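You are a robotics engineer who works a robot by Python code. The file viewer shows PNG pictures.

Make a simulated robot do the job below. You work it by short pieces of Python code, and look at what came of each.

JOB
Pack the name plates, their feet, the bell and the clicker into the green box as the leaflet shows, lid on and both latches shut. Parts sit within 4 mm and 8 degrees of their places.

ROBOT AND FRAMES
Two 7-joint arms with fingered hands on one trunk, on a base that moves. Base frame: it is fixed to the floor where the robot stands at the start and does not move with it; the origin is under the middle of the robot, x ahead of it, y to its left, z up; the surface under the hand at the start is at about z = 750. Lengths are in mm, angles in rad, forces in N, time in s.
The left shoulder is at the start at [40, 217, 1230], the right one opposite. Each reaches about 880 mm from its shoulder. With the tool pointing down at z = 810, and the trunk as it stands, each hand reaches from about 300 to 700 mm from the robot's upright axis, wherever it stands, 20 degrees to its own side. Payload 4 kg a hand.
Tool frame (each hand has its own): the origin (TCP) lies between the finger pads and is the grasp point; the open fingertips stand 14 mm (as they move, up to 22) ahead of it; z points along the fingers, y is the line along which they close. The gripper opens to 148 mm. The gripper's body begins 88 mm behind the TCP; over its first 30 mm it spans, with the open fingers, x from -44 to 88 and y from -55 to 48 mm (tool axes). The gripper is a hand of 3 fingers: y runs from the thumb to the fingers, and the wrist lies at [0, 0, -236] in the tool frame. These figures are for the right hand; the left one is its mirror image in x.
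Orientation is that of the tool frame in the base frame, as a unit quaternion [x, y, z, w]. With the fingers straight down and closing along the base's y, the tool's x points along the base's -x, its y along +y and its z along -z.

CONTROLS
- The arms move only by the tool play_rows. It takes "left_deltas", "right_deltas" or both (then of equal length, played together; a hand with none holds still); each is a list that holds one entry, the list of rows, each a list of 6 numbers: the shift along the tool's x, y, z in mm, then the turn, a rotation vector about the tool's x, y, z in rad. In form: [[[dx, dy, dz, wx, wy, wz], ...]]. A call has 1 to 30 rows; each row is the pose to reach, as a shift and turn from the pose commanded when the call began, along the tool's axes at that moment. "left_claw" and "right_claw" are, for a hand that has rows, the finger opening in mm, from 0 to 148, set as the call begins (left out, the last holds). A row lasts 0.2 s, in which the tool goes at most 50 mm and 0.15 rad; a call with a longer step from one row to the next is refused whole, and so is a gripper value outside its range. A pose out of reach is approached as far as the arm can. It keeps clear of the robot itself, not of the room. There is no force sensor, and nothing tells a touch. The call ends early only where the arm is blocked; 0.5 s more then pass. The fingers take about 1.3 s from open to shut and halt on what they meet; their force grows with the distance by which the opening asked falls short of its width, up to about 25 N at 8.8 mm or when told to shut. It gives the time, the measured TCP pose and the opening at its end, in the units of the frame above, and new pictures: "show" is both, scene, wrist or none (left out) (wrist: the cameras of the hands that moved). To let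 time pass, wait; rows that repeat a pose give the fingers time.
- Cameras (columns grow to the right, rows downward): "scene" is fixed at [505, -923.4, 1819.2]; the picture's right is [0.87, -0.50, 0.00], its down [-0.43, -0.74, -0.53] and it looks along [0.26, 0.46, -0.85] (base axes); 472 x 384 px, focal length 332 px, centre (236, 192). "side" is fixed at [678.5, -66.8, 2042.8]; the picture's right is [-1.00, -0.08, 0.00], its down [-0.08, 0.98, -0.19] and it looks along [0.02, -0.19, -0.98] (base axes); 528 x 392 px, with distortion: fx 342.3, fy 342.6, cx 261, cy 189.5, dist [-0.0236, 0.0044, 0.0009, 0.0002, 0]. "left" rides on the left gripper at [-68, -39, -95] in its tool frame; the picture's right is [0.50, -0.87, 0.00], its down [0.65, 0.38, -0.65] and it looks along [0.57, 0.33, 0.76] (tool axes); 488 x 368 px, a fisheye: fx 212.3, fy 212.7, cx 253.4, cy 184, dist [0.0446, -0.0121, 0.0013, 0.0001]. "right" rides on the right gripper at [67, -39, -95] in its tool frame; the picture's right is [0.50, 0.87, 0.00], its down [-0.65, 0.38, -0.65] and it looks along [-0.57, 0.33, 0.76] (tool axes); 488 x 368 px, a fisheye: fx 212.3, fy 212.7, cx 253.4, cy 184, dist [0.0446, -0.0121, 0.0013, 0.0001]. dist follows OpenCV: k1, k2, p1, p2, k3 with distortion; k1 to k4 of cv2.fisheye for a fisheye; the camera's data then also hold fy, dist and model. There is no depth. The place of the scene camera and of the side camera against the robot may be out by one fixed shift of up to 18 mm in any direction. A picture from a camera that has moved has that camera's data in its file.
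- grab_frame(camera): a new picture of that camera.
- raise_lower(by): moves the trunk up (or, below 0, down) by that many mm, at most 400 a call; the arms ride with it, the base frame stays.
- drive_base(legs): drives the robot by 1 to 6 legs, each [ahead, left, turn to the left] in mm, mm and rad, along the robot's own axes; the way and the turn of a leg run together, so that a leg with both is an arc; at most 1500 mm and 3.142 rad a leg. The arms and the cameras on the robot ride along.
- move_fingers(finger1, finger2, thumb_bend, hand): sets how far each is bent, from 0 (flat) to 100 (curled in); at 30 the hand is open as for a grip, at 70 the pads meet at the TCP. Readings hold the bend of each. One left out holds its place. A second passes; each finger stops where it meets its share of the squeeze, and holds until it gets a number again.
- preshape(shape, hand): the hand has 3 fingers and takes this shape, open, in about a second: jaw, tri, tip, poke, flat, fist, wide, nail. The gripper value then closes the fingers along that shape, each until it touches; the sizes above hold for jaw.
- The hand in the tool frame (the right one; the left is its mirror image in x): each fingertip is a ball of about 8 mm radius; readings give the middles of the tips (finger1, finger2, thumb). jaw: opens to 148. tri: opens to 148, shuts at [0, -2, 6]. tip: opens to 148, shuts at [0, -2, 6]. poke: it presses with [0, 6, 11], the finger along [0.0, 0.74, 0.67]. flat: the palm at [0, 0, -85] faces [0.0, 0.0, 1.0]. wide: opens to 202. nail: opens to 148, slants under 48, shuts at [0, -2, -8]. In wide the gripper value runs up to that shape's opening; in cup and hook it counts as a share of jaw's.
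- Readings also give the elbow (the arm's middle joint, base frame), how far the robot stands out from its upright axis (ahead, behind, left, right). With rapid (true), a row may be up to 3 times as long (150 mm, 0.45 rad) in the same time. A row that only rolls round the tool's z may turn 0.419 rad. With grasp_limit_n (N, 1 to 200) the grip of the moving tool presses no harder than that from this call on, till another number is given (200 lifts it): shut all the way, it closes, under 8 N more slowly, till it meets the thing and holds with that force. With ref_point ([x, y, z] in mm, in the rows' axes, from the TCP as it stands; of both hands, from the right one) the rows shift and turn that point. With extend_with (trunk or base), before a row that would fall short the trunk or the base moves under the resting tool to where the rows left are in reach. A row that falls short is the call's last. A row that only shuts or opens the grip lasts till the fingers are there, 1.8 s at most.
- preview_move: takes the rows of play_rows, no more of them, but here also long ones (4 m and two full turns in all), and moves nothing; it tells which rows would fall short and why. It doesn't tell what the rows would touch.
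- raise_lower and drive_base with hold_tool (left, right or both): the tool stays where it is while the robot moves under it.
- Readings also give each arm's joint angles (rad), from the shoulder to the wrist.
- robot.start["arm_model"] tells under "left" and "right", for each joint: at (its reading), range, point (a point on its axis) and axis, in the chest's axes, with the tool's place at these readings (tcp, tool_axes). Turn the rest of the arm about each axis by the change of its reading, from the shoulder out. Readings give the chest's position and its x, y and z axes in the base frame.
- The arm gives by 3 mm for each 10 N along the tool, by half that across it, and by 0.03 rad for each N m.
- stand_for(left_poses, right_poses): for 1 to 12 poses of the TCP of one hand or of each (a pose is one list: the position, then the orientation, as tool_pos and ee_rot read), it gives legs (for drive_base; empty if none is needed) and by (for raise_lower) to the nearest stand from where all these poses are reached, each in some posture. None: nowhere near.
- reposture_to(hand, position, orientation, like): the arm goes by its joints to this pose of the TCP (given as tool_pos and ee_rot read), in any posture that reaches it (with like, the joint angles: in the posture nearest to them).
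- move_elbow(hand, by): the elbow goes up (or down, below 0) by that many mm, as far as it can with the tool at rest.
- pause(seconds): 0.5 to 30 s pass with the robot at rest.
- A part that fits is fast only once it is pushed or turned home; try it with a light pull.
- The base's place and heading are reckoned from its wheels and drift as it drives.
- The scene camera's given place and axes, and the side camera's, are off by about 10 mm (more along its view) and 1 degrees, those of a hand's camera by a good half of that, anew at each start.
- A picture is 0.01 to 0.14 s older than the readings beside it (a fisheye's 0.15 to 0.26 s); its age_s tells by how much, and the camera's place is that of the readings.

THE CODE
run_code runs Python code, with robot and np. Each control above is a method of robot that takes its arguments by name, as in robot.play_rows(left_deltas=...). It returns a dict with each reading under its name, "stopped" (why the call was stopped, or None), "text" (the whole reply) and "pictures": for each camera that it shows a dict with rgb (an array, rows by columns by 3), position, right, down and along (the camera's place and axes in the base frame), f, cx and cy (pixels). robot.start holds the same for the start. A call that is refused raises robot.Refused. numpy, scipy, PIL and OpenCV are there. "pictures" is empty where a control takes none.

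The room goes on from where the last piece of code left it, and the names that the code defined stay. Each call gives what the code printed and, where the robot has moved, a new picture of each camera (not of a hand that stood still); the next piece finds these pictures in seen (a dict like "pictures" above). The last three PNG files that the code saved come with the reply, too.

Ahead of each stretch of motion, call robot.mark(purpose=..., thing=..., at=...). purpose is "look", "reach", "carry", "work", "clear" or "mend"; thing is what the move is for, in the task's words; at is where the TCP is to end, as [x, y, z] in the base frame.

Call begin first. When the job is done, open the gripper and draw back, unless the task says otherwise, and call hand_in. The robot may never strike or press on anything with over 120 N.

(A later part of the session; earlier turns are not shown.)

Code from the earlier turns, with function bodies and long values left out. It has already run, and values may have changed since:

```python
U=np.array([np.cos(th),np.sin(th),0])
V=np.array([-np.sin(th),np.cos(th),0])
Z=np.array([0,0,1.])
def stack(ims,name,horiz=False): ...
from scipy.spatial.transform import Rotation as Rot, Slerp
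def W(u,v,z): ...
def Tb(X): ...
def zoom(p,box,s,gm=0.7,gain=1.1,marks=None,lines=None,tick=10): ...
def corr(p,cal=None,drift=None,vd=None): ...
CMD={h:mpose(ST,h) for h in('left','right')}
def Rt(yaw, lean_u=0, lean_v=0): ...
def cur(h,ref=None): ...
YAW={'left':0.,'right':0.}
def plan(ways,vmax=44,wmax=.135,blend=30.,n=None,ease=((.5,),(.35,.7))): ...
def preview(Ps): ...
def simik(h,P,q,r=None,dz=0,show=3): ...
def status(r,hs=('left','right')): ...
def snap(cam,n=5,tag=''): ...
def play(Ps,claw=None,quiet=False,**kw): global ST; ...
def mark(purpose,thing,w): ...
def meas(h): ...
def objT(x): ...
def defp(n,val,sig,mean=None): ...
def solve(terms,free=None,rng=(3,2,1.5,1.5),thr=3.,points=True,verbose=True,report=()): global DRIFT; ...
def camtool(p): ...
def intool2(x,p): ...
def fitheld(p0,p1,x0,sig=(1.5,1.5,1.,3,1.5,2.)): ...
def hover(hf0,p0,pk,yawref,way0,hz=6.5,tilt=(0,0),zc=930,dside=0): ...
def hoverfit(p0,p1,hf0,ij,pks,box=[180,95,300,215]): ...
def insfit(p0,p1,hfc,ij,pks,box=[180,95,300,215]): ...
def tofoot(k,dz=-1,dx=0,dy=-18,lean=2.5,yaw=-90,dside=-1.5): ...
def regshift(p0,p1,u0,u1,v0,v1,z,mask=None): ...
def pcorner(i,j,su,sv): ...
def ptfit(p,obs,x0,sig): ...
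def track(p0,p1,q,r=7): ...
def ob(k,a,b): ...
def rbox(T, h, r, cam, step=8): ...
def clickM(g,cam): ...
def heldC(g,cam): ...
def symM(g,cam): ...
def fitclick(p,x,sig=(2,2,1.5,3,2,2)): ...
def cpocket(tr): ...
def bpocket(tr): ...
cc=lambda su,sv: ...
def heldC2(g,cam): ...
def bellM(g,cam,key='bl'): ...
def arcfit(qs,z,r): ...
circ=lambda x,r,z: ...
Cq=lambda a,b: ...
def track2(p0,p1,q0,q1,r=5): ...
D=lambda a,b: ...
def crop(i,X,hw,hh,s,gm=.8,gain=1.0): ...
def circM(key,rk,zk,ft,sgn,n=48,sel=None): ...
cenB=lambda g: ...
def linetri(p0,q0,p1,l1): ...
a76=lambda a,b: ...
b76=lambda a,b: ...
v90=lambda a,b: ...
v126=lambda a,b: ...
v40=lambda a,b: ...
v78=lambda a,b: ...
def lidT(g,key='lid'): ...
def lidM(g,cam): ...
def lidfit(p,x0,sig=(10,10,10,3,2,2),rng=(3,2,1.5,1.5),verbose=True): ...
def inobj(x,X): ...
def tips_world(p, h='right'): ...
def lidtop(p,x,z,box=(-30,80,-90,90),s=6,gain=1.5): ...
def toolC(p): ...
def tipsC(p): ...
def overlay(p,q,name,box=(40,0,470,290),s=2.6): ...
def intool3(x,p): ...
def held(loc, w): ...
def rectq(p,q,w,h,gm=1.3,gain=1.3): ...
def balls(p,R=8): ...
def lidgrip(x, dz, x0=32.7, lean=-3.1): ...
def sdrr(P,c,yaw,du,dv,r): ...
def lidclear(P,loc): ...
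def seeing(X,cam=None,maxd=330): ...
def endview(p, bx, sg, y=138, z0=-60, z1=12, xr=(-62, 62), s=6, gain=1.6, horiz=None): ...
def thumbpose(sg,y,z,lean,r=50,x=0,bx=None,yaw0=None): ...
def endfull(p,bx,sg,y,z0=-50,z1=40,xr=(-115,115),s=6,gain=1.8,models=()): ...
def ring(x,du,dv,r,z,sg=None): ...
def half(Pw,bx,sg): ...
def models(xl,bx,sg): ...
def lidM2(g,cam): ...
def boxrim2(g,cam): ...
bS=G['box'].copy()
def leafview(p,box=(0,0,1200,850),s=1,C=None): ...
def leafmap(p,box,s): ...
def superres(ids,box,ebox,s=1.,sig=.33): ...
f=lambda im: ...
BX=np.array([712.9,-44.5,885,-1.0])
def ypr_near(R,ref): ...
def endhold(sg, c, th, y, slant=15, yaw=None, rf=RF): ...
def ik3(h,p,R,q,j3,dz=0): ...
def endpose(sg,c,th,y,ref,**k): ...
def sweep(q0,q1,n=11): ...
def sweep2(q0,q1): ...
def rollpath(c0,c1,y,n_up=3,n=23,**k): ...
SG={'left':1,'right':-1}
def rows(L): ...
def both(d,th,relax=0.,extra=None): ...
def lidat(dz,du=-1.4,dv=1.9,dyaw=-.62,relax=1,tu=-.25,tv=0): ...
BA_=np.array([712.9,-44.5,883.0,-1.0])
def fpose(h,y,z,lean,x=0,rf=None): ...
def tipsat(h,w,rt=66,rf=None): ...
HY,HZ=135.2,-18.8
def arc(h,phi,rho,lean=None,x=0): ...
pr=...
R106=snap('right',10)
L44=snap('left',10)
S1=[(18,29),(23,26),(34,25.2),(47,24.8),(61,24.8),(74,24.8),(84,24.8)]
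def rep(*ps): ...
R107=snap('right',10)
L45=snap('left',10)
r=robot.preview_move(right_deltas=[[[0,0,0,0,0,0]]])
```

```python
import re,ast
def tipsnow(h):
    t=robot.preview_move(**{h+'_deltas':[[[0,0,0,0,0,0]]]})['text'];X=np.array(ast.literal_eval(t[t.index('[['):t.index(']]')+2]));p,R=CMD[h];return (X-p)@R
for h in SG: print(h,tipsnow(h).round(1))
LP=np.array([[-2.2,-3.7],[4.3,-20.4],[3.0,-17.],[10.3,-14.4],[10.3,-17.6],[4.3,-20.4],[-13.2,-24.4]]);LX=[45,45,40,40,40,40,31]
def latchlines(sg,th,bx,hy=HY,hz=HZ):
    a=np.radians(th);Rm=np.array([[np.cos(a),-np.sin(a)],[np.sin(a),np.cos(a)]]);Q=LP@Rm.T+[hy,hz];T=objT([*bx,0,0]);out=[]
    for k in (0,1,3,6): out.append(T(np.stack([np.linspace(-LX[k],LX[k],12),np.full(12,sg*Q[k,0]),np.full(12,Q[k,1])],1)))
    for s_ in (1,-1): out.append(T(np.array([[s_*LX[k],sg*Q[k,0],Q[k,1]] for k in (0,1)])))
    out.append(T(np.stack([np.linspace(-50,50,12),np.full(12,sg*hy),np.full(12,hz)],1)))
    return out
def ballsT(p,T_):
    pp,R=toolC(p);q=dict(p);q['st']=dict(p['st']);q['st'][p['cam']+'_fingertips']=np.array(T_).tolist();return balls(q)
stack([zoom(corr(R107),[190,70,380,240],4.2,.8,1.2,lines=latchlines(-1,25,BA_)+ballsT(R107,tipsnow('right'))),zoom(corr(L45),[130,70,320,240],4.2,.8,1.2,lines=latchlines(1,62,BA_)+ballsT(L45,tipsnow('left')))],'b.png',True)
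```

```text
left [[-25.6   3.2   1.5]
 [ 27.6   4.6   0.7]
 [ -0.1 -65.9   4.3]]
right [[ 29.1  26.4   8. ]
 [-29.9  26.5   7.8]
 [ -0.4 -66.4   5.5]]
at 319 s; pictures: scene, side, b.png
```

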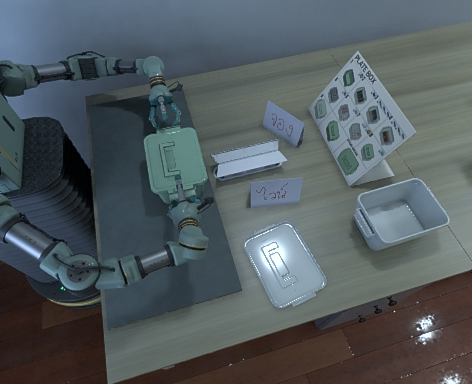

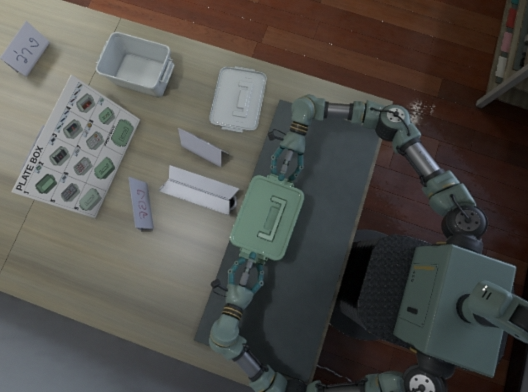

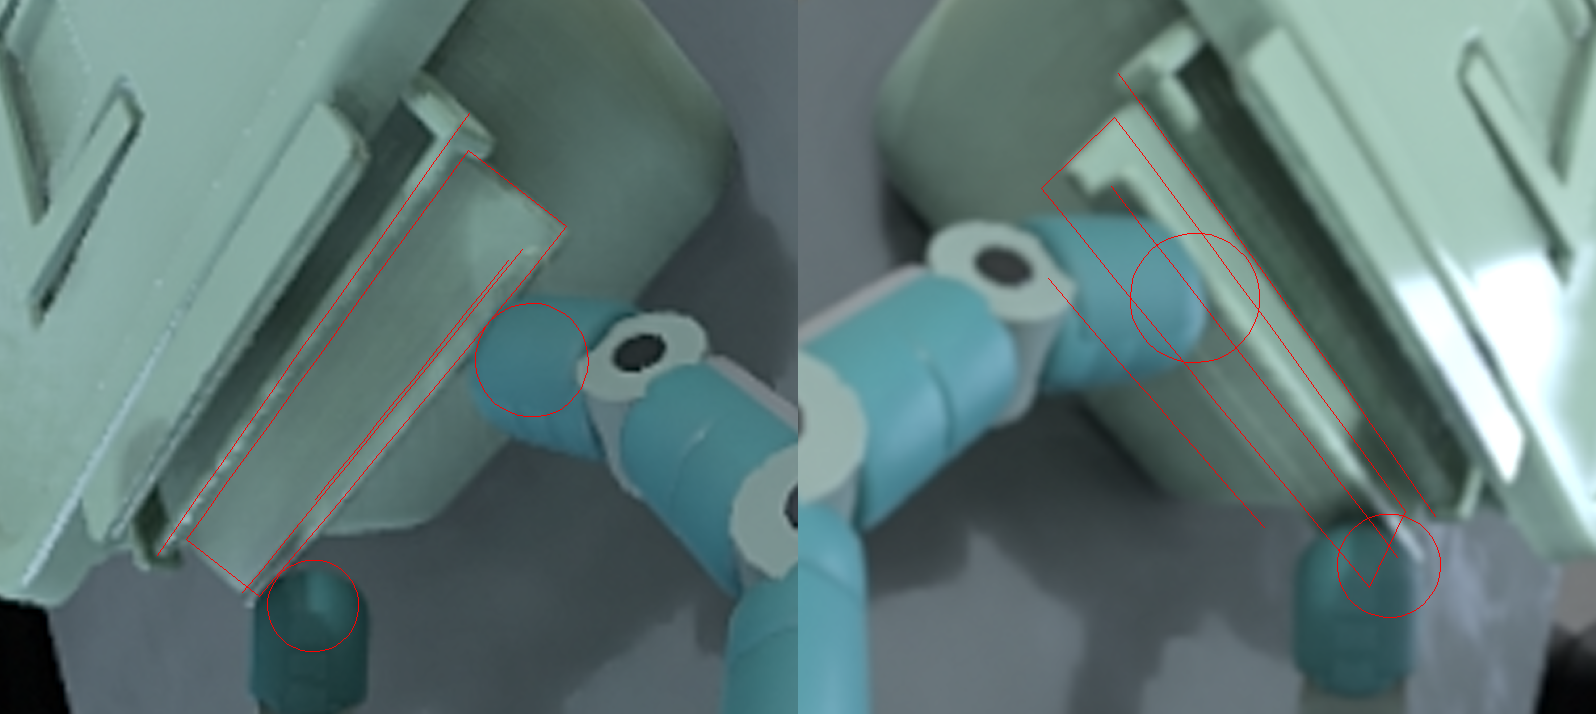

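```python
ST=robot.pause(seconds=0.5);status(ST,['left','right'])
R108=snap('right',6);L46=snap('left',6);rep(L46,R108)
stack([zoom(corr(R108),[190,70,380,240],4.2,.8,1.2,lines=latchlines(-1,25,BA_)+balls(R108)),zoom(corr(L46),[130,70,320,240],4.2,.8,1.2,lines=latchlines(1,80,BA_)+balls(L46))],'b.png',True)
stack([endfull(R108,BX,-1,135,-60,25,gain=1.6),endfull(L46,BX,1,135,-60,25,gain=1.6)],'a.png',False)
```

```text
left at [715.7 115.8 878.3  -1.1  -1.3 -67.7] cmd-err [-0.   0.4  0.8 -0.1 -0.1  0.2] open 77.6 bend [55.0, 54.0, 41.0] 
   tips [[-29.4, 21.8, 7.4], [29.0, 24.7, 7.4], [-0.8, -66.9, 5.7]] q [ 1.01  0.62 -0.92  1.31 -1.41  1.41 -1.62] elbow [459. 447. 942.]
right at [ 708.6 -205.7  876.9  178.9    1.2   68. ] cmd-err [-1.5 -1.3 -0.6 -0.1  0.1  0.1] open 63.7 bend [60.0, 60.0, 41.0] 
   tips [[27.0, 8.1, 4.1], [-26.6, 10.0, 4.8], [-0.2, -66.3, 5.5]] q [ 1.24  0.87 -1.36  1.07 -1.    1.6  -2.11] elbow [ 425. -443. 1012.]
t 319.7 stopped None chest z 1091.2
left x [ 28.4 -30. ] rho [27.3 29.3] phi [72. 68.]
right x [ 27.4 -26.2] rho [24.5 24.1] phi [103.  99.]
at 320 s; pictures: scene, right, left, side, b.png, a.png
```

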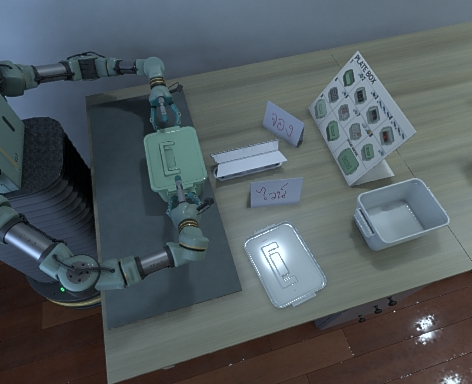

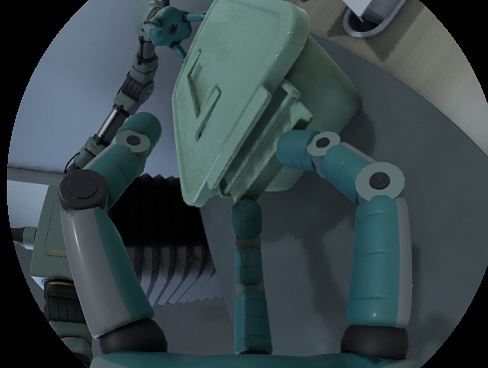

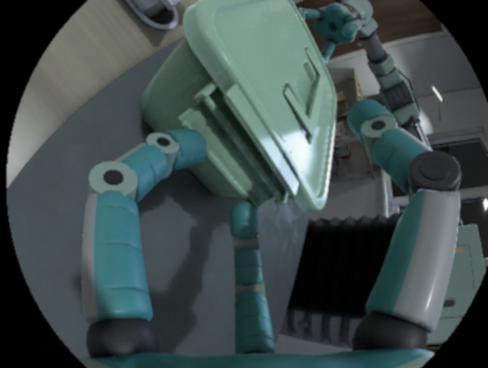

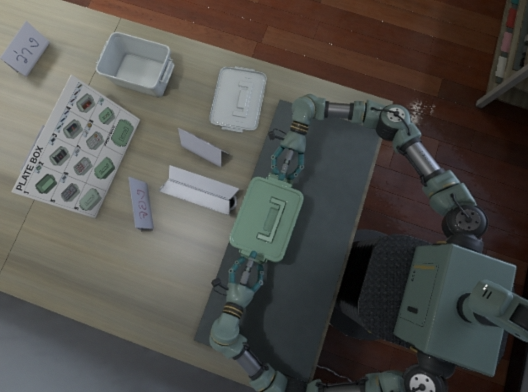

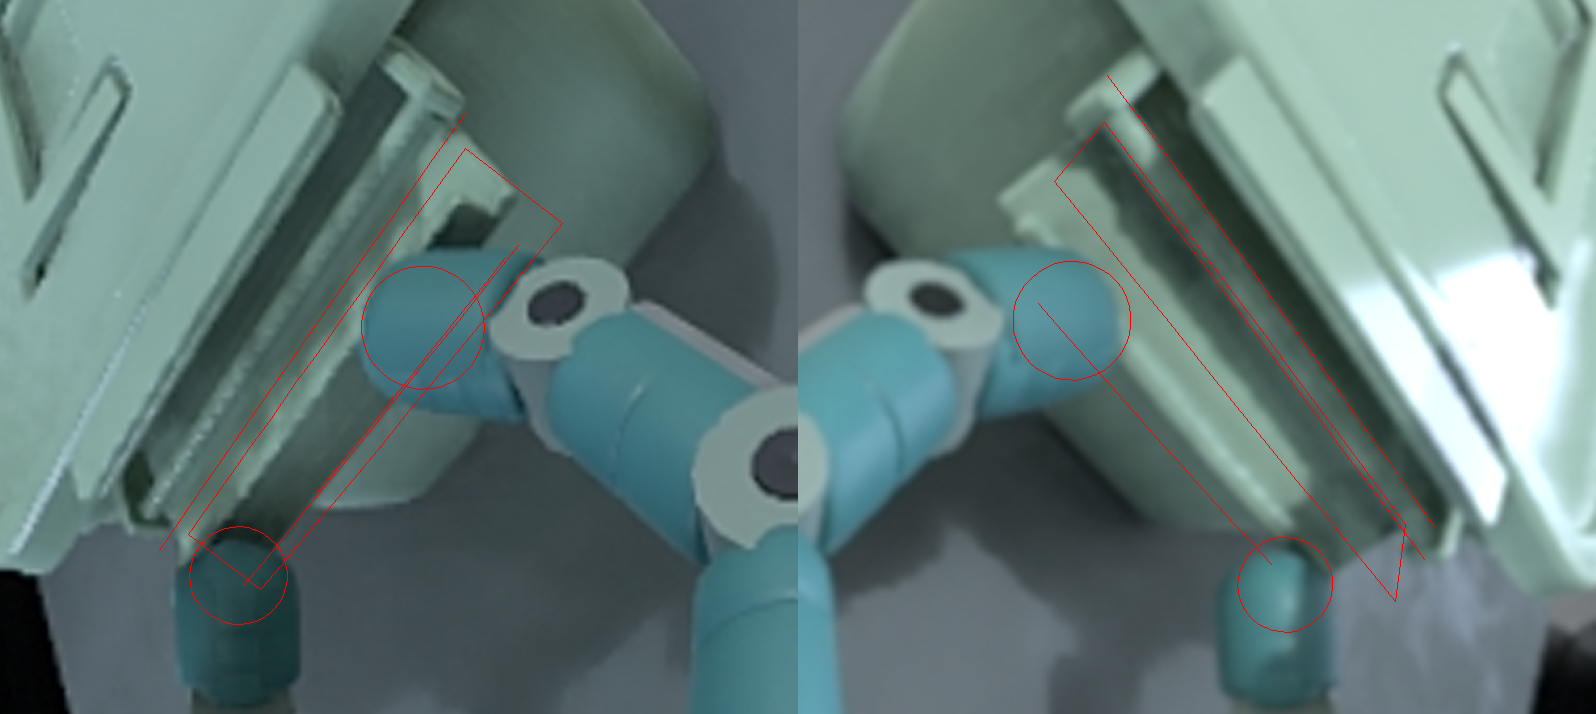

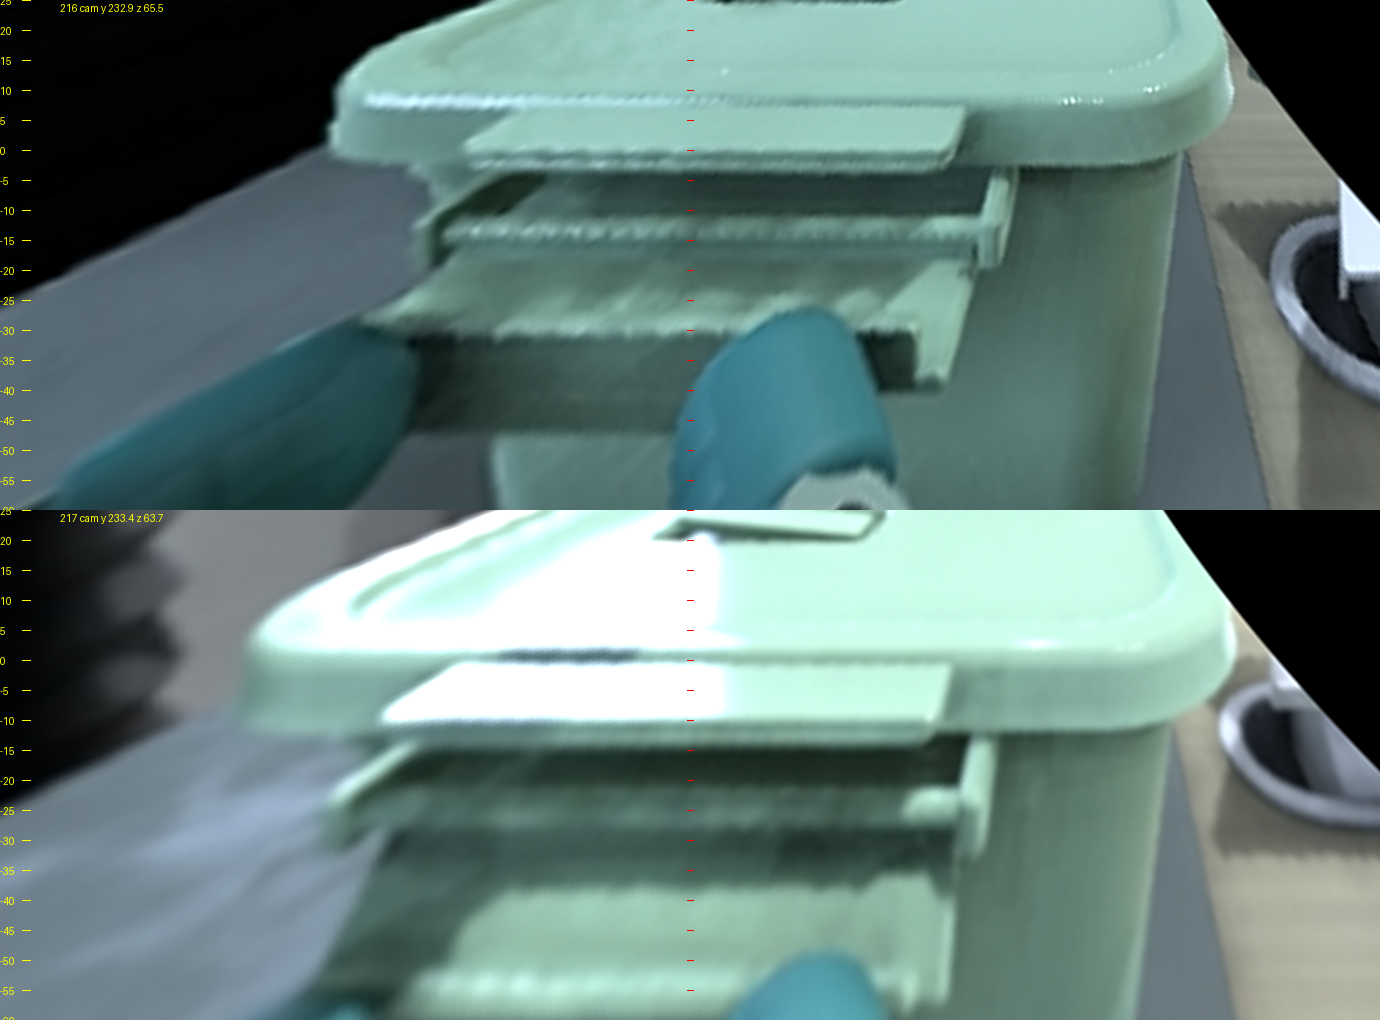

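```python
RFL=33.
mark('mend','latches',arc('right',84,25.2))
play({h:np.array([arc(h,84,25.2)]*3) for h in SG},{'left':50,'right':50})
R109=snap('right',6);L47=snap('left',6);D82=snap('side',8);rep(L47,R109)
for h in SG: print(h,tipsnow(h).round(1))
stack([zoom(corr(R109),[190,70,380,240],4.2,.8,1.2,lines=latchlines(-1,55,BA_)+balls(R109)),zoom(corr(L47),[130,70,320,240],4.2,.8,1.2,lines=latchlines(1,55,BA_)+balls(L47))],'b.png',True)
stack([endfull(R109,BX,-1,135,-60,25,gain=1.6),endfull(L47,BX,1,135,-60,25,gain=1.6)],'a.png',False)
```

```text
left at [715.5 116.9 881.4  -1.1  -1.2 -67.7] cmd-err [-0.2  1.8  2.3 -0.1  0.   0.2] open 50.0 bend [57.0, 57.0, 56.0] 
   tips [[-28.1, 16.0, 6.2], [27.8, 16.8, 6.0], [-0.9, -33.3, 5.8]] q [ 1.02  0.62 -0.91  1.31 -1.41  1.41 -1.62] elbow [459. 447. 942.]
right at [ 709.2 -203.5  880.5  178.9    1.2   68.2] cmd-err [-0.9  0.6  1.4 -0.1  0.1  0.3] open 50.5 bend [57.0, 57.0, 56.0] 
   tips [[28.8, 15.3, 6.2], [-28.9, 16.1, 6.6], [-0.4, -33.4, 5.8]] q [ 1.24  0.87 -1.35  1.06 -1.    1.6  -2.11] elbow [ 426. -441. 1016.]
t 321.8 stopped None chest z 1090.5
left x [ 28.7 -27.2] rho [26.1 26.7] phi [85. 83.]
right x [ 28.5 -29.2] rho [24. 24.] phi [89. 87.]
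left [[-28.2  15.6   4.4]
 [ 27.8  15.8   3.9]
 [  0.1 -32.8   4.1]]
right [[ 29.5  16.1   5.9]
 [-28.5  16.1   5.9]
 [ -0.4 -33.7   6.2]]
at 322 s; pictures: scene, right, left, side, b.png, a.png
```

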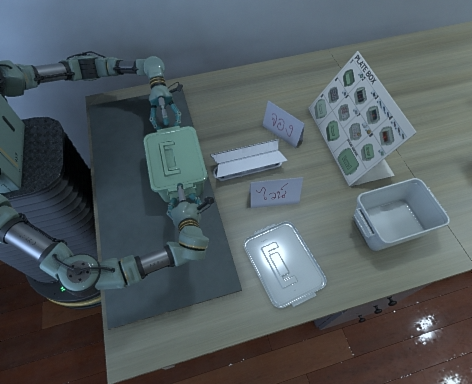

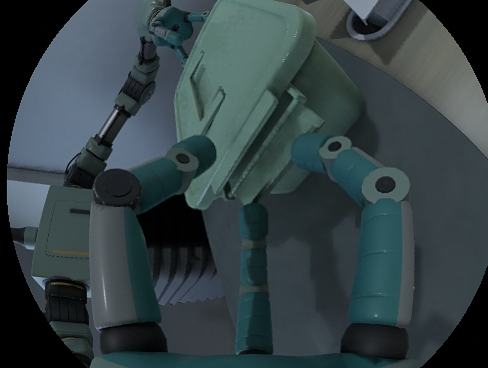

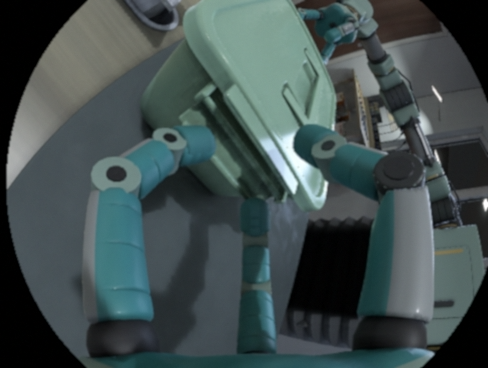

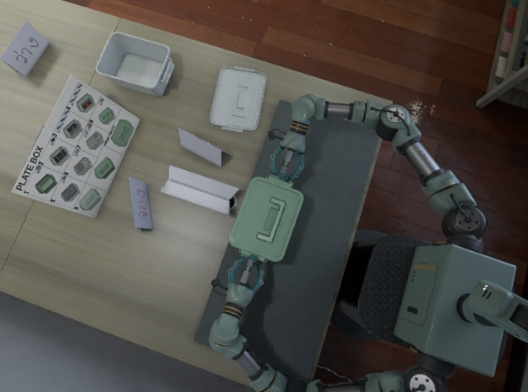

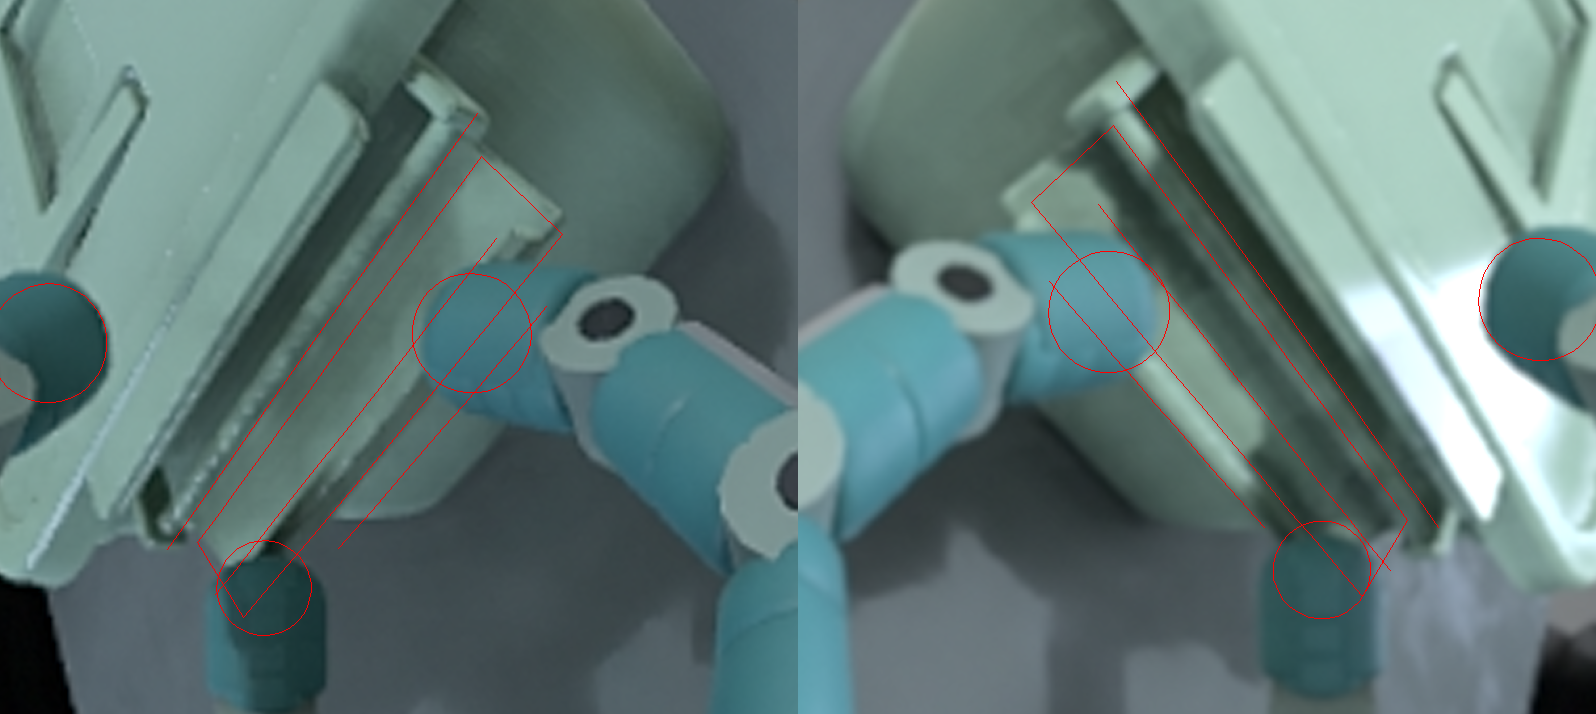

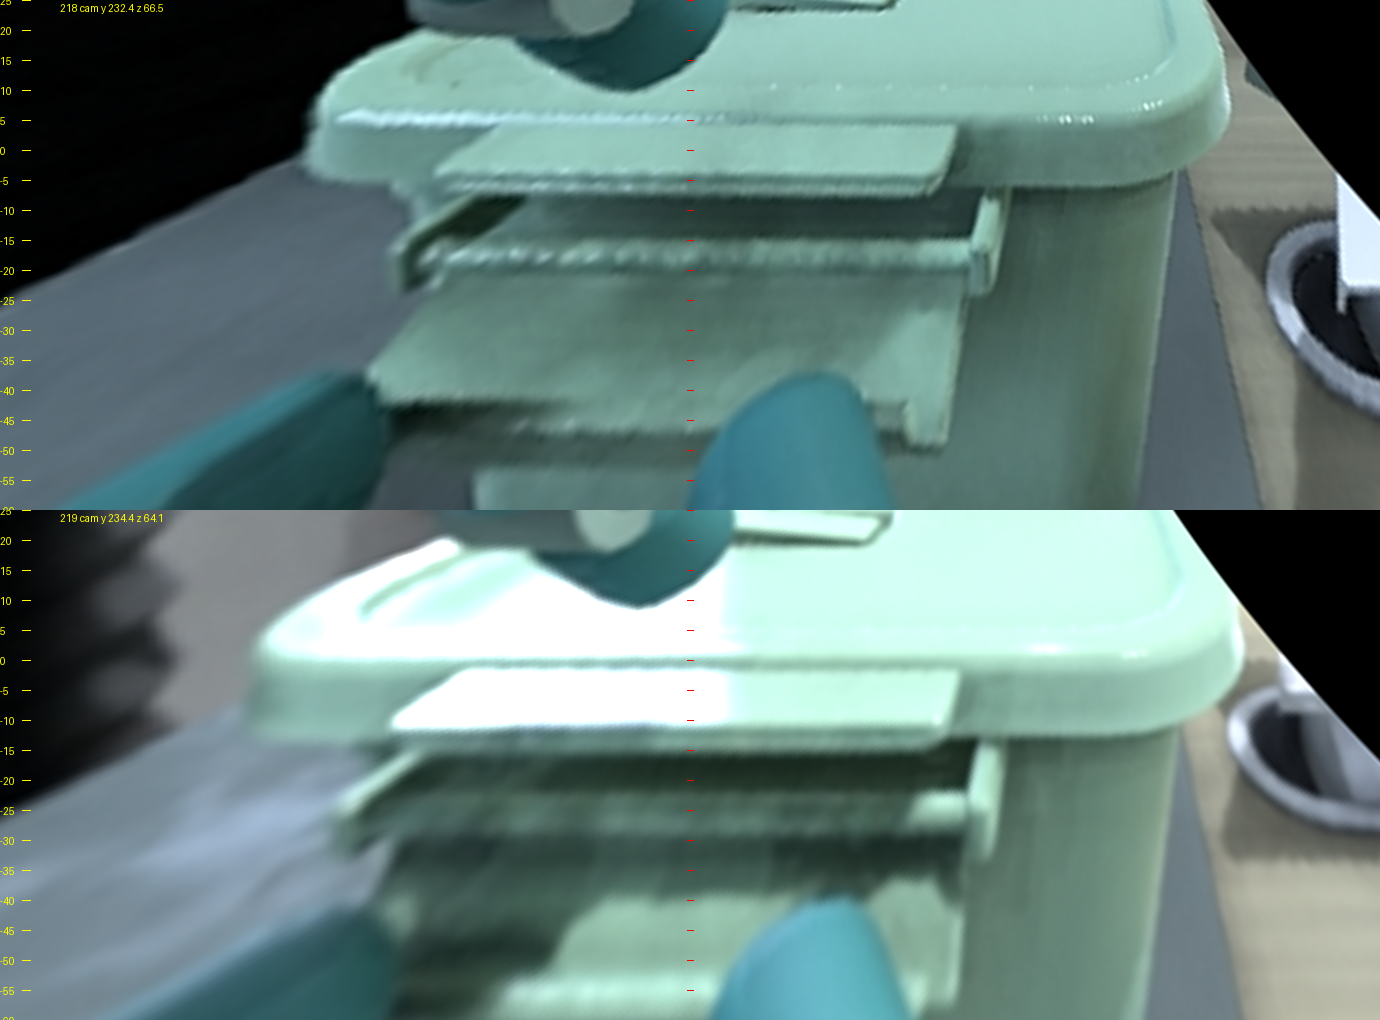

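```python
defp('lid',[712,-36,873.5,-1,0,0],[6,6,.01,2,0,0]);solve([(D82,lidM2,['lid'])],free=['lid'],points=False,thr=5,rng=(2,1.5,1));print('box before',bS.round(2))
BA2=BA_+[0,4.5,0,0]
def onepose(h,y,z,lean=88,roll=60,r=50,x=0,bx=None):
    # y,z: lowest fingertip relative to the hinge; roll 0 = two fingers down, 60 = one finger down
    bx=BA2 if bx is None else bx;sg=SG[h];B=np.array([U,V,Z]).T@Rot.from_euler('z',bx[3],degrees=True).as_matrix();l=np.radians(lean)
    zt=np.array([0,-sg*np.sin(l),-np.cos(l)]);d=np.array([0,sg*np.cos(l),-np.sin(l)]);a=np.radians(roll);yy=np.cos(a)*d-np.sin(a)*np.array([1.,0,0]);R=B@np.array([np.cross(yy,zt),yy,zt]).T
    p=objT([*bx,0,0])([x,sg*(HY+y),HZ+z])-B@(d*r*np.cos(np.radians(60)-a)+zt*6)
    return np.r_[Tb(p),ypr_near(R,(0 if sg>0 else 180)+sg*roll)]
def tips3(h,w,r=50,bx=None):
    t=inobj([*(BA2 if bx is None else bx),0,0],W(*w[:3])+np.array([[.866*r,r/2,6],[-.866*r,r/2,6],[0,-r,6]])@Rt(*w[3:]).T);t[:,1]=np.abs(t[:,1])-HY;t[:,2]-=HZ;return t
back={h:np.array([onepose(h,y,-2,68,0,33) for y in ((26,33,38) if h=='left' else (34,38,41))]) for h in SG}
for h in SG: print(h,tips3(h,cur(h),33).round().tolist(),tips3(h,back[h][-1],33).round().tolist())
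sv={h:CMD[h] for h in SG};sy=dict(YAW)
for h in SG: w=back[h][-1];CMD[h]=(W(*w[:3]),Rt(*w[3:]));YAW[h]=w[3]
Ps=plan({h:[onepose(h,44,-24,78,28),onepose(h,34,-44,86,52),onepose(h,14,-46,88,60),onepose(h,-1,-43)] for h in SG},vmax=20,wmax=.14,blend=10)
for h in SG: CMD[h]=sv[h];YAW[h]=sy[h]
for h in SG:
    for w in Ps[h]: print(h[0],tips3(h,w).round().astype(int).tolist())
    simik(h,Ps[h],ST[h+'_joint angles'],show=5)
r=preview({h:np.vstack([back[h],Ps[h]]) for h in SG})
```

```text
res 220/lidM2:34:0.32
lid [711.86 -37.32 873.5   -1.97   0.     0.  ] +- [0.31 0.56 0.01 0.25 0.   0.  ]
box before [712.22 -40.25 885.    -0.96]
left [[-28.0, 21.0, -3.0], [29.0, 21.0, -3.0], [0.0, 2.0, 43.0]] [[-29.0, 38.0, -2.0], [29.0, 38.0, -2.0], [0.0, 19.0, 44.0]]
right [[29.0, 30.0, -3.0], [-28.0, 30.0, -3.0], [0.0, 11.0, 43.0]] [[29.0, 41.0, -2.0], [-29.0, 41.0, -2.0], [-0.0, 22.0, 44.0]]
l [[-45, 40, -7], [42, 42, -12], [3, 15, 60]]
l [[-47, 38, -1], [38, 43, -16], [9, 18, 62]]
l [[-49, 37, 5], [34, 44, -19], [15, 21, 62]]
l [[-50, 36, 12], [29, 44, -22], [20, 24, 61]]
l [[-50, 35, 17], [24, 43, -27], [26, 26, 58]]
l [[-50, 32, 19], [19, 40, -33], [31, 27, 52]]
l [[-48, 31, 22], [13, 37, -39], [35, 28, 45]]
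l [[-47, 29, 24], [8, 34, -44], [39, 28, 37]]
l [[-44, 15, 28], [1, 18, -46], [43, 15, 30]]
l [[-43, 3, 31], [0, 5, -44], [43, 3, 31]]
l [[-43, -4, 32], [0, -1, -43], [43, -4, 32]]
0 [716. 133. 880.   2.  -1. -69.] [ 1.01  0.63 -0.91  1.26 -1.38  1.45 -1.64] elbow [459. 451. 942.] err 0.0
5 [716. 134. 878.  37.  -1. -81.] [ 0.93  0.6  -0.85  1.16 -1.2   1.47 -1.24] elbow [451. 441. 918.] err 0.0
10 [715.  98. 871.  59.  -2. -88.] [ 0.88  0.52 -0.85  1.12 -1.11  1.42 -0.92] elbow [453. 416. 898.] err 0.0
r [[42, 45, -12], [-45, 43, -7], [3, 17, 60]]
r [[38, 45, -16], [-47, 40, -1], [9, 19, 62]]
r [[34, 45, -19], [-49, 38, 5], [15, 22, 62]]
r [[29, 45, -22], [-50, 36, 12], [20, 24, 61]]
r [[24, 43, -27], [-50, 35, 17], [26, 26, 58]]
r [[19, 40, -33], [-50, 32, 19], [31, 27, 52]]
r [[13, 37, -39], [-48, 31, 22], [35, 28, 45]]
r [[8, 34, -44], [-47, 29, 24], [39, 28, 37]]
r [[1, 18, -46], [-44, 15, 28], [43, 15, 30]]
r [[0, 5, -44], [-43, 3, 31], [43, 3, 31]]
r [[0, -1, -43], [-43, -4, 32], [43, -4, 32]]
0 [ 710. -216.  880.  176.    1.   69.] [ 1.24  0.85 -1.37  0.98 -1.    1.68 -2.13] elbow [ 431. -435. 1013.] err 0.0
5 [ 710. -214.  878.  141.    1.   81.] [ 1.18  0.8  -1.4   0.82 -0.84  1.82 -1.75] elbow [ 439. -419.  991.] err 0.0
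10 [ 710. -178.  871.  119.    2.   88.] [ 1.13  0.75 -1.41  0.84 -0.7   1.76 -1.39] elbow [ 443. -406.  972.] err 0.0
every row is in reach
left fingertips at the last pose, as now bent (base frame): [[717.0, -81.0, 840.0], [689.0, -75.0, 888.0], [744.0, -90.0, 889.0]]
right fingertips at the last pose, as now bent (base frame): [[648.0, -340.0, 838.0], [621.0, -331.0, 888.0], [676.0, -346.0, 888.0]]
at 322 s; pictures: scene, side
```

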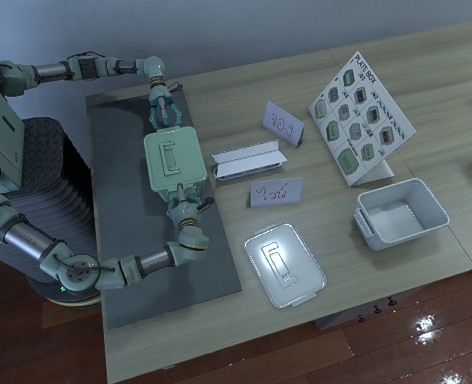

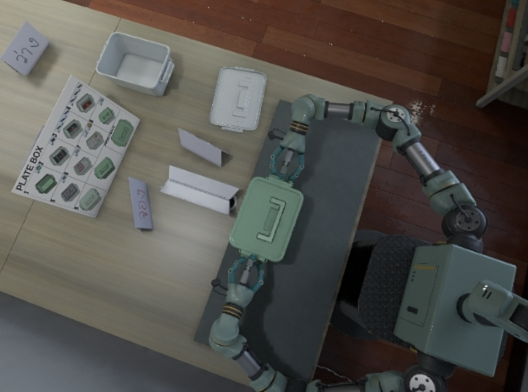

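```python
import inspect
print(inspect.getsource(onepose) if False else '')
for h in ('left','right'):
    print(h, cur(h))
print(type(back), type(Ps))
for h in back: print(h, len(back[h]), len(Ps[h]))
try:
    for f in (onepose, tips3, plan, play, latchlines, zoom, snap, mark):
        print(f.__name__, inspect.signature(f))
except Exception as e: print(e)
print(back)
```

```text
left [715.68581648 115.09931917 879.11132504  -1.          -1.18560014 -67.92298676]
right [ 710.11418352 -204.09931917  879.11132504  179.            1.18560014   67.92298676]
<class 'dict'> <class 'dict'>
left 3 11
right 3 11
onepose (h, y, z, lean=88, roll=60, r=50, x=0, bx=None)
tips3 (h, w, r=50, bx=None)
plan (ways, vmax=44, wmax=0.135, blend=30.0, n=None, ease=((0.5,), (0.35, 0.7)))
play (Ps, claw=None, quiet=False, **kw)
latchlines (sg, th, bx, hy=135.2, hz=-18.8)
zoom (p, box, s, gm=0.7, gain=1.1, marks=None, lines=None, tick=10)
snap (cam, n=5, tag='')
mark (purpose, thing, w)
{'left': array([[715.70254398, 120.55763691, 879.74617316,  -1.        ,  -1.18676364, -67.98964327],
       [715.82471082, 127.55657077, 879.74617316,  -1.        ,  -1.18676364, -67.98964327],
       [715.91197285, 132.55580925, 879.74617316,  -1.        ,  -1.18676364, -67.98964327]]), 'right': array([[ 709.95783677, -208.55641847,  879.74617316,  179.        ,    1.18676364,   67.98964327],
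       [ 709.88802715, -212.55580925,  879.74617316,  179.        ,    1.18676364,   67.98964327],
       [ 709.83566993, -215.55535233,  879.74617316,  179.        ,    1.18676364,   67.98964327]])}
at 322 s; pictures: none, as the robot has not moved
```

```python
print(Ps['left'][[0,3,6,-1]].round(1)); print(Ps['right'][[0,3,6,-1]].round(1))
mark('mend','latches',Ps['left'][-1])
r=play(back)
for h in ('left','right'): print(h, meas(h))
```

```text
[[715.9 133.  880.1   2.4  -1.2 -69.2]
 [716.  135.7 882.5  22.9  -1.3 -76.5]
 [715.9 133.1 874.1  43.5  -1.5 -83.5]
 [715.3  98.4 871.4  59.   -1.5 -88. ]]
[[ 709.8 -215.6  880.1  175.6    1.2   69.2]
 [ 709.8 -216.1  882.5  155.1    1.3   76.5]
 [ 709.9 -213.1  874.1  134.5    1.5   83.5]
 [ 710.5 -178.4  871.4  119.     1.5   88. ]]
left at [716.  133.6 880.2  -0.9  -1.1 -67.6] cmd-err [0.  1.  0.5 0.1 0.1 0.4] open 50.5 bend [57.0, 57.0, 56.0] 
   tips [[-28.1, 16.0, 6.2], [28.9, 16.4, 5.6], [-0.9, -33.3, 5.8]] q [ 1.02  0.65 -0.91  1.3  -1.4   1.44 -1.66] elbow [454. 457. 944.]
right at [ 709.  -214.1  881.1  178.9    1.2   68.2] cmd-err [-0.9  1.4  1.4 -0.1  0.1  0.2] open 50.5 bend [57.0, 57.0, 56.0] 
   tips [[28.8, 15.3, 6.2], [-28.9, 16.1, 6.6], [-0.4, -33.4, 5.8]] q [ 1.25  0.87 -1.36  1.03 -1.02  1.65 -2.14] elbow [ 426. -440. 1015.]
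t 323.0 stopped None chest z 1090.5
left [715.95278765 133.57232444 880.2         -0.93415328  -1.06053154 -67.62386314]
right [ 708.96608649 -214.14665119  881.1         178.87471556    1.24090178   68.19207567]
at 323 s; pictures: scene, right, left, side
```

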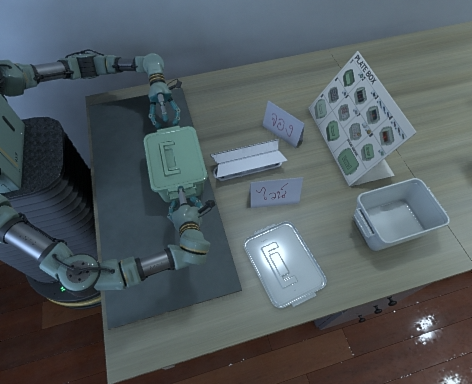

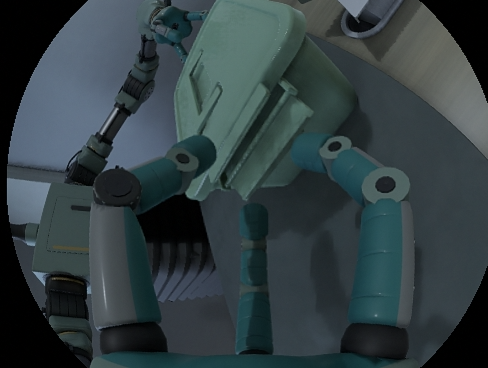

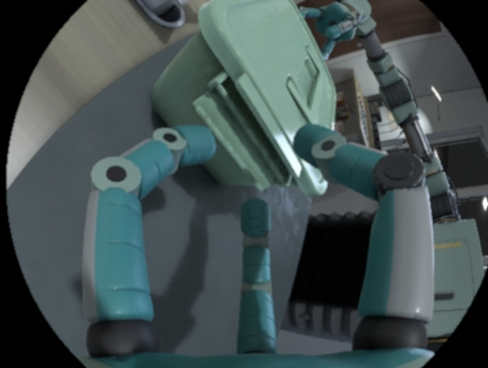

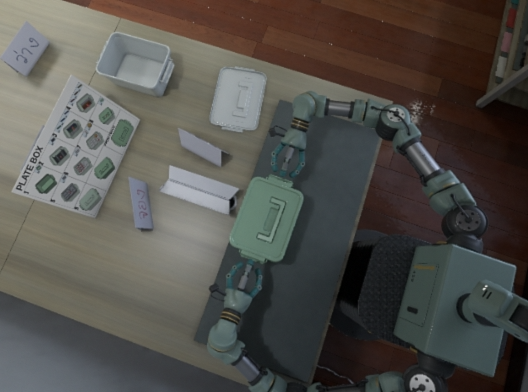

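```python
R110=snap('right',3); L48=snap('left',3)
print(type(R110), R110.keys() if isinstance(R110,dict) else '')
a=zoom(R110,(170,40,350,220),5,lines=latchlines(-1,44,BA2))
b=zoom(L48,(170,40,350,220),5,lines=latchlines(1,36,BA2))
stack([a,b],'lat.png',True)
```

```text
<class 'dict'> dict_keys(['position', 'right', 'down', 'along', 'f', 'cx', 'cy', 'fy', 'dist', 'model', 'age_s', 'rgb', 'cam', 'tag', 'st', 'id'])
at 323 s; pictures: lat.png
```

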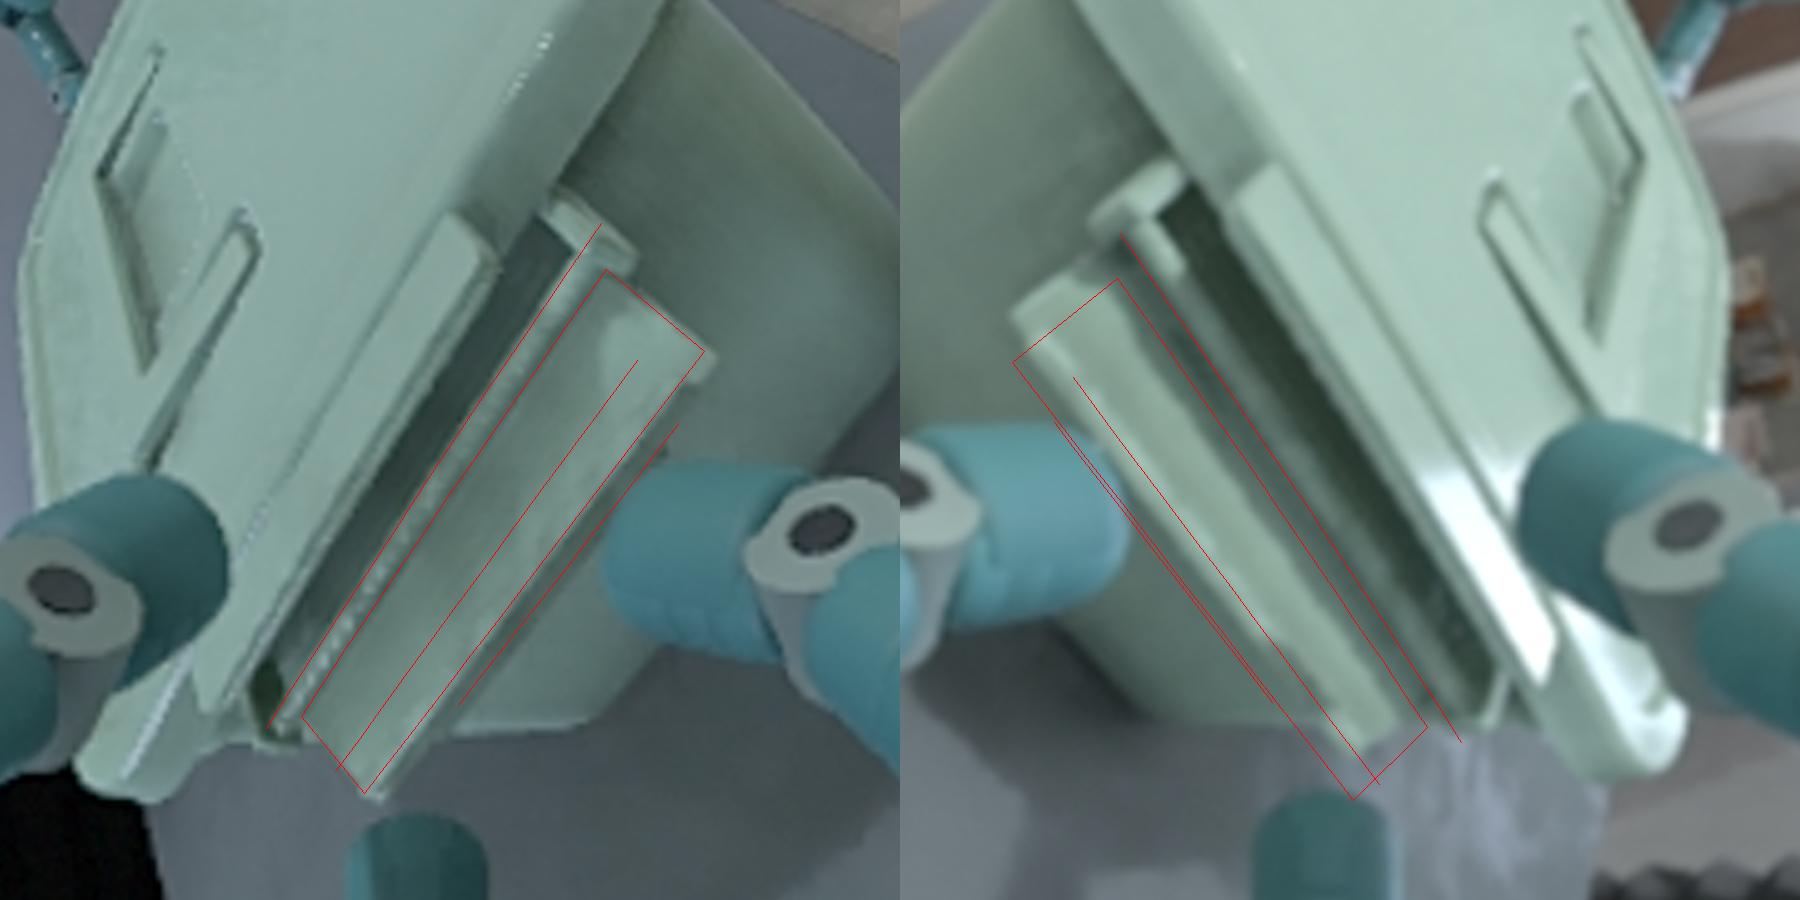

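```python
r=play(Ps,{'left':84,'right':84})
for h in ('left','right'):
    print(h, tipsnow(h))
R111=snap('right',3); L49=snap('left',3)
a=zoom(R111,(130,20,400,290),3.3,lines=latchlines(-1,44,BA2))
b=zoom(L49,(100,20,370,290),3.3,lines=latchlines(1,36,BA2))
stack([a,b],'lat.png',True)
```

```text
left at [714.5  98.9 872.4  59.1  -1.7 -87.9] cmd-err [-0.8  0.5  1.   0.1 -0.1  0.1] open 83.6 bend [47.0, 48.0, 47.0] 
   tips [[-42.3, 24.7, 6.7], [43.1, 25.1, 6.2], [-0.2, -50.1, 5.7]] q [ 0.88  0.54 -0.85  1.15 -1.1   1.41 -0.89] elbow [450. 424. 898.]
right at [ 712.1 -179.2  870.4  119.     1.6   88. ] cmd-err [ 1.6 -0.8 -1.   0.   0.1 -0. ] open 83.6 bend [47.0, 47.0, 48.0] 
   tips [[43.7, 25.2, 5.8], [-43.0, 24.7, 6.3], [0.2, -49.6, 6.1]] q [ 1.14  0.77 -1.44  0.89 -0.65  1.73 -1.38] elbow [ 439. -416.  976.]
t 325.6 stopped None chest z 1089.1
left [[-42.55119131  24.81540684   4.32180982]
 [ 43.77585892  24.21024209   4.84542623]
 [  0.83592741 -50.14773464   4.61395475]]
right [[ 42.47498442  24.84419771   5.79948828]
 [-43.27306197  25.25111686   6.12653271]
 [  0.28661302 -50.16326437   5.65132815]]
at 326 s; pictures: scene, right, left, side, lat.png
```

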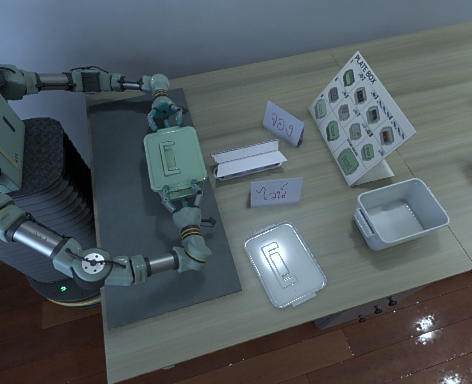

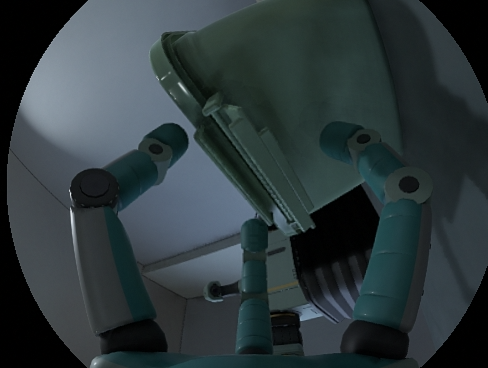

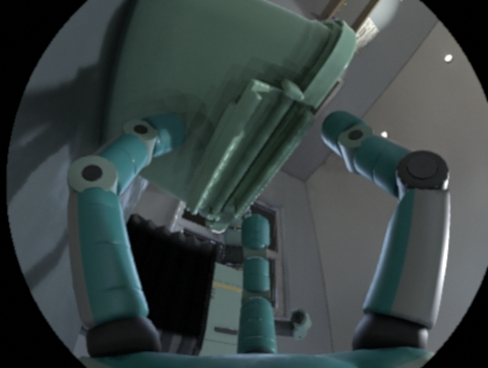

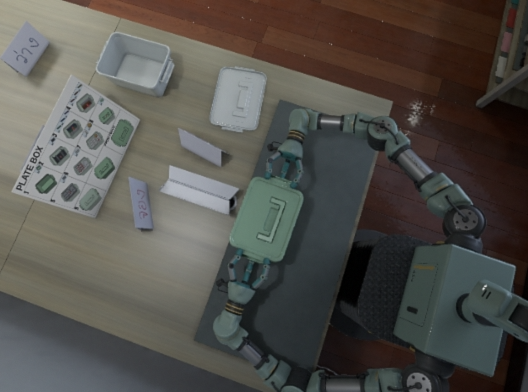

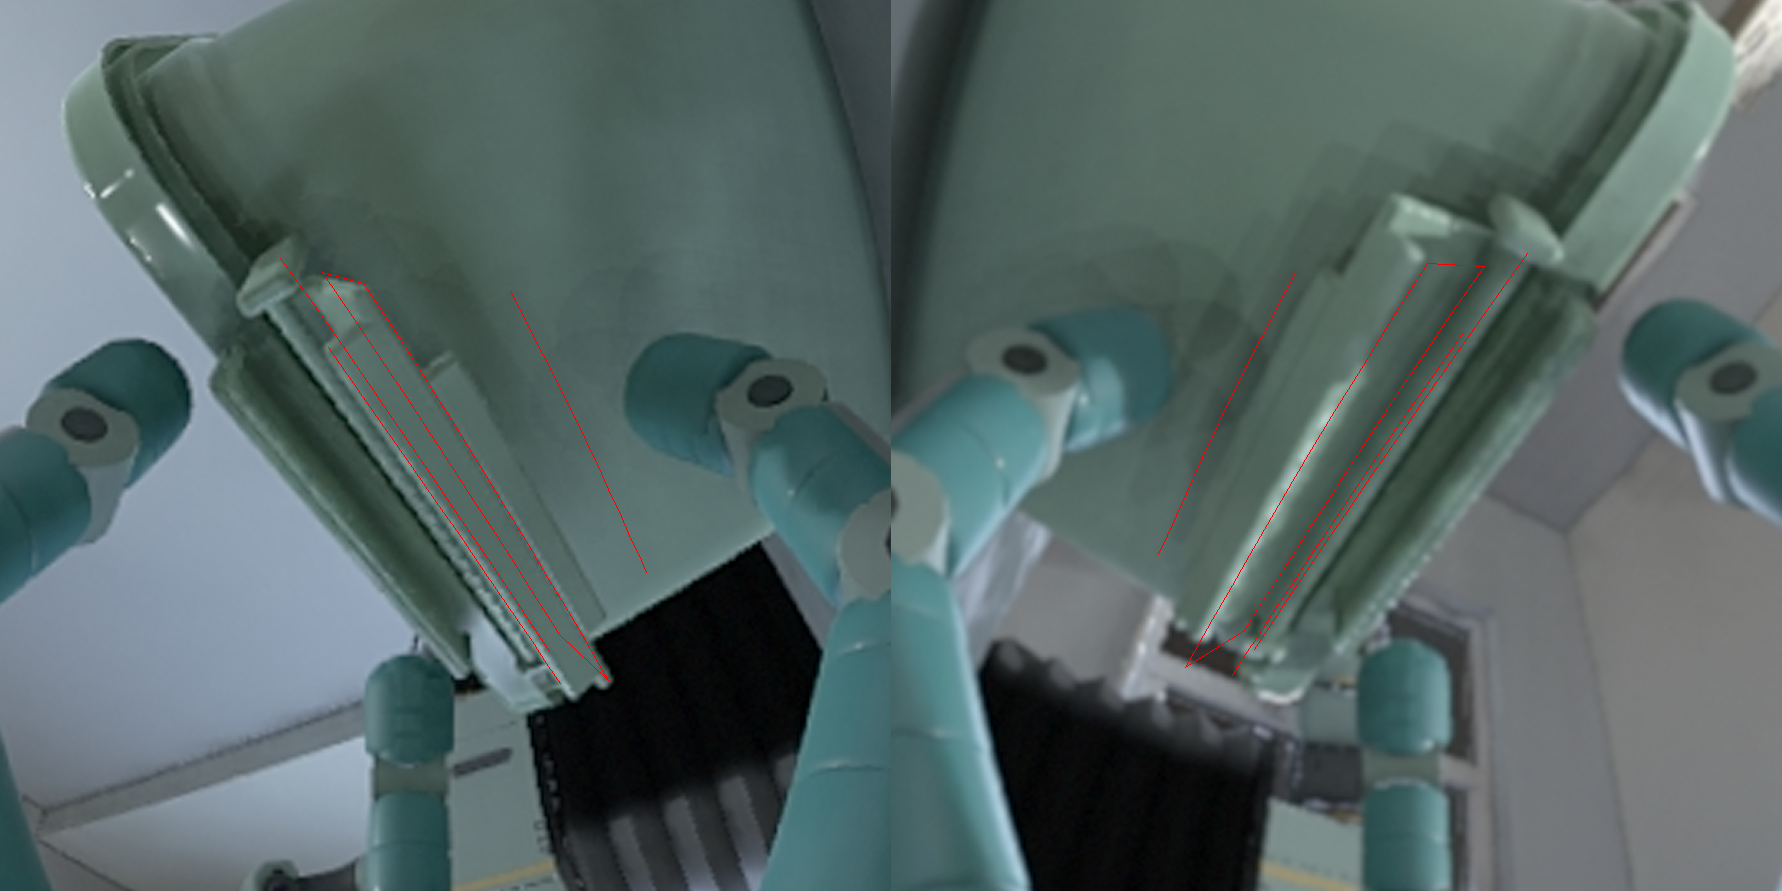

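```python
R112=snap('right',8); L50=snap('left',8)
a=zoom(R112,(185,80,325,245),7,gm=0.7,gain=1.4)
b=zoom(L50,(190,65,330,230),7,gm=0.7,gain=1.4)
stack([a,b],'lat.png',True)
```

```text
at 326 s; pictures: lat.png
```

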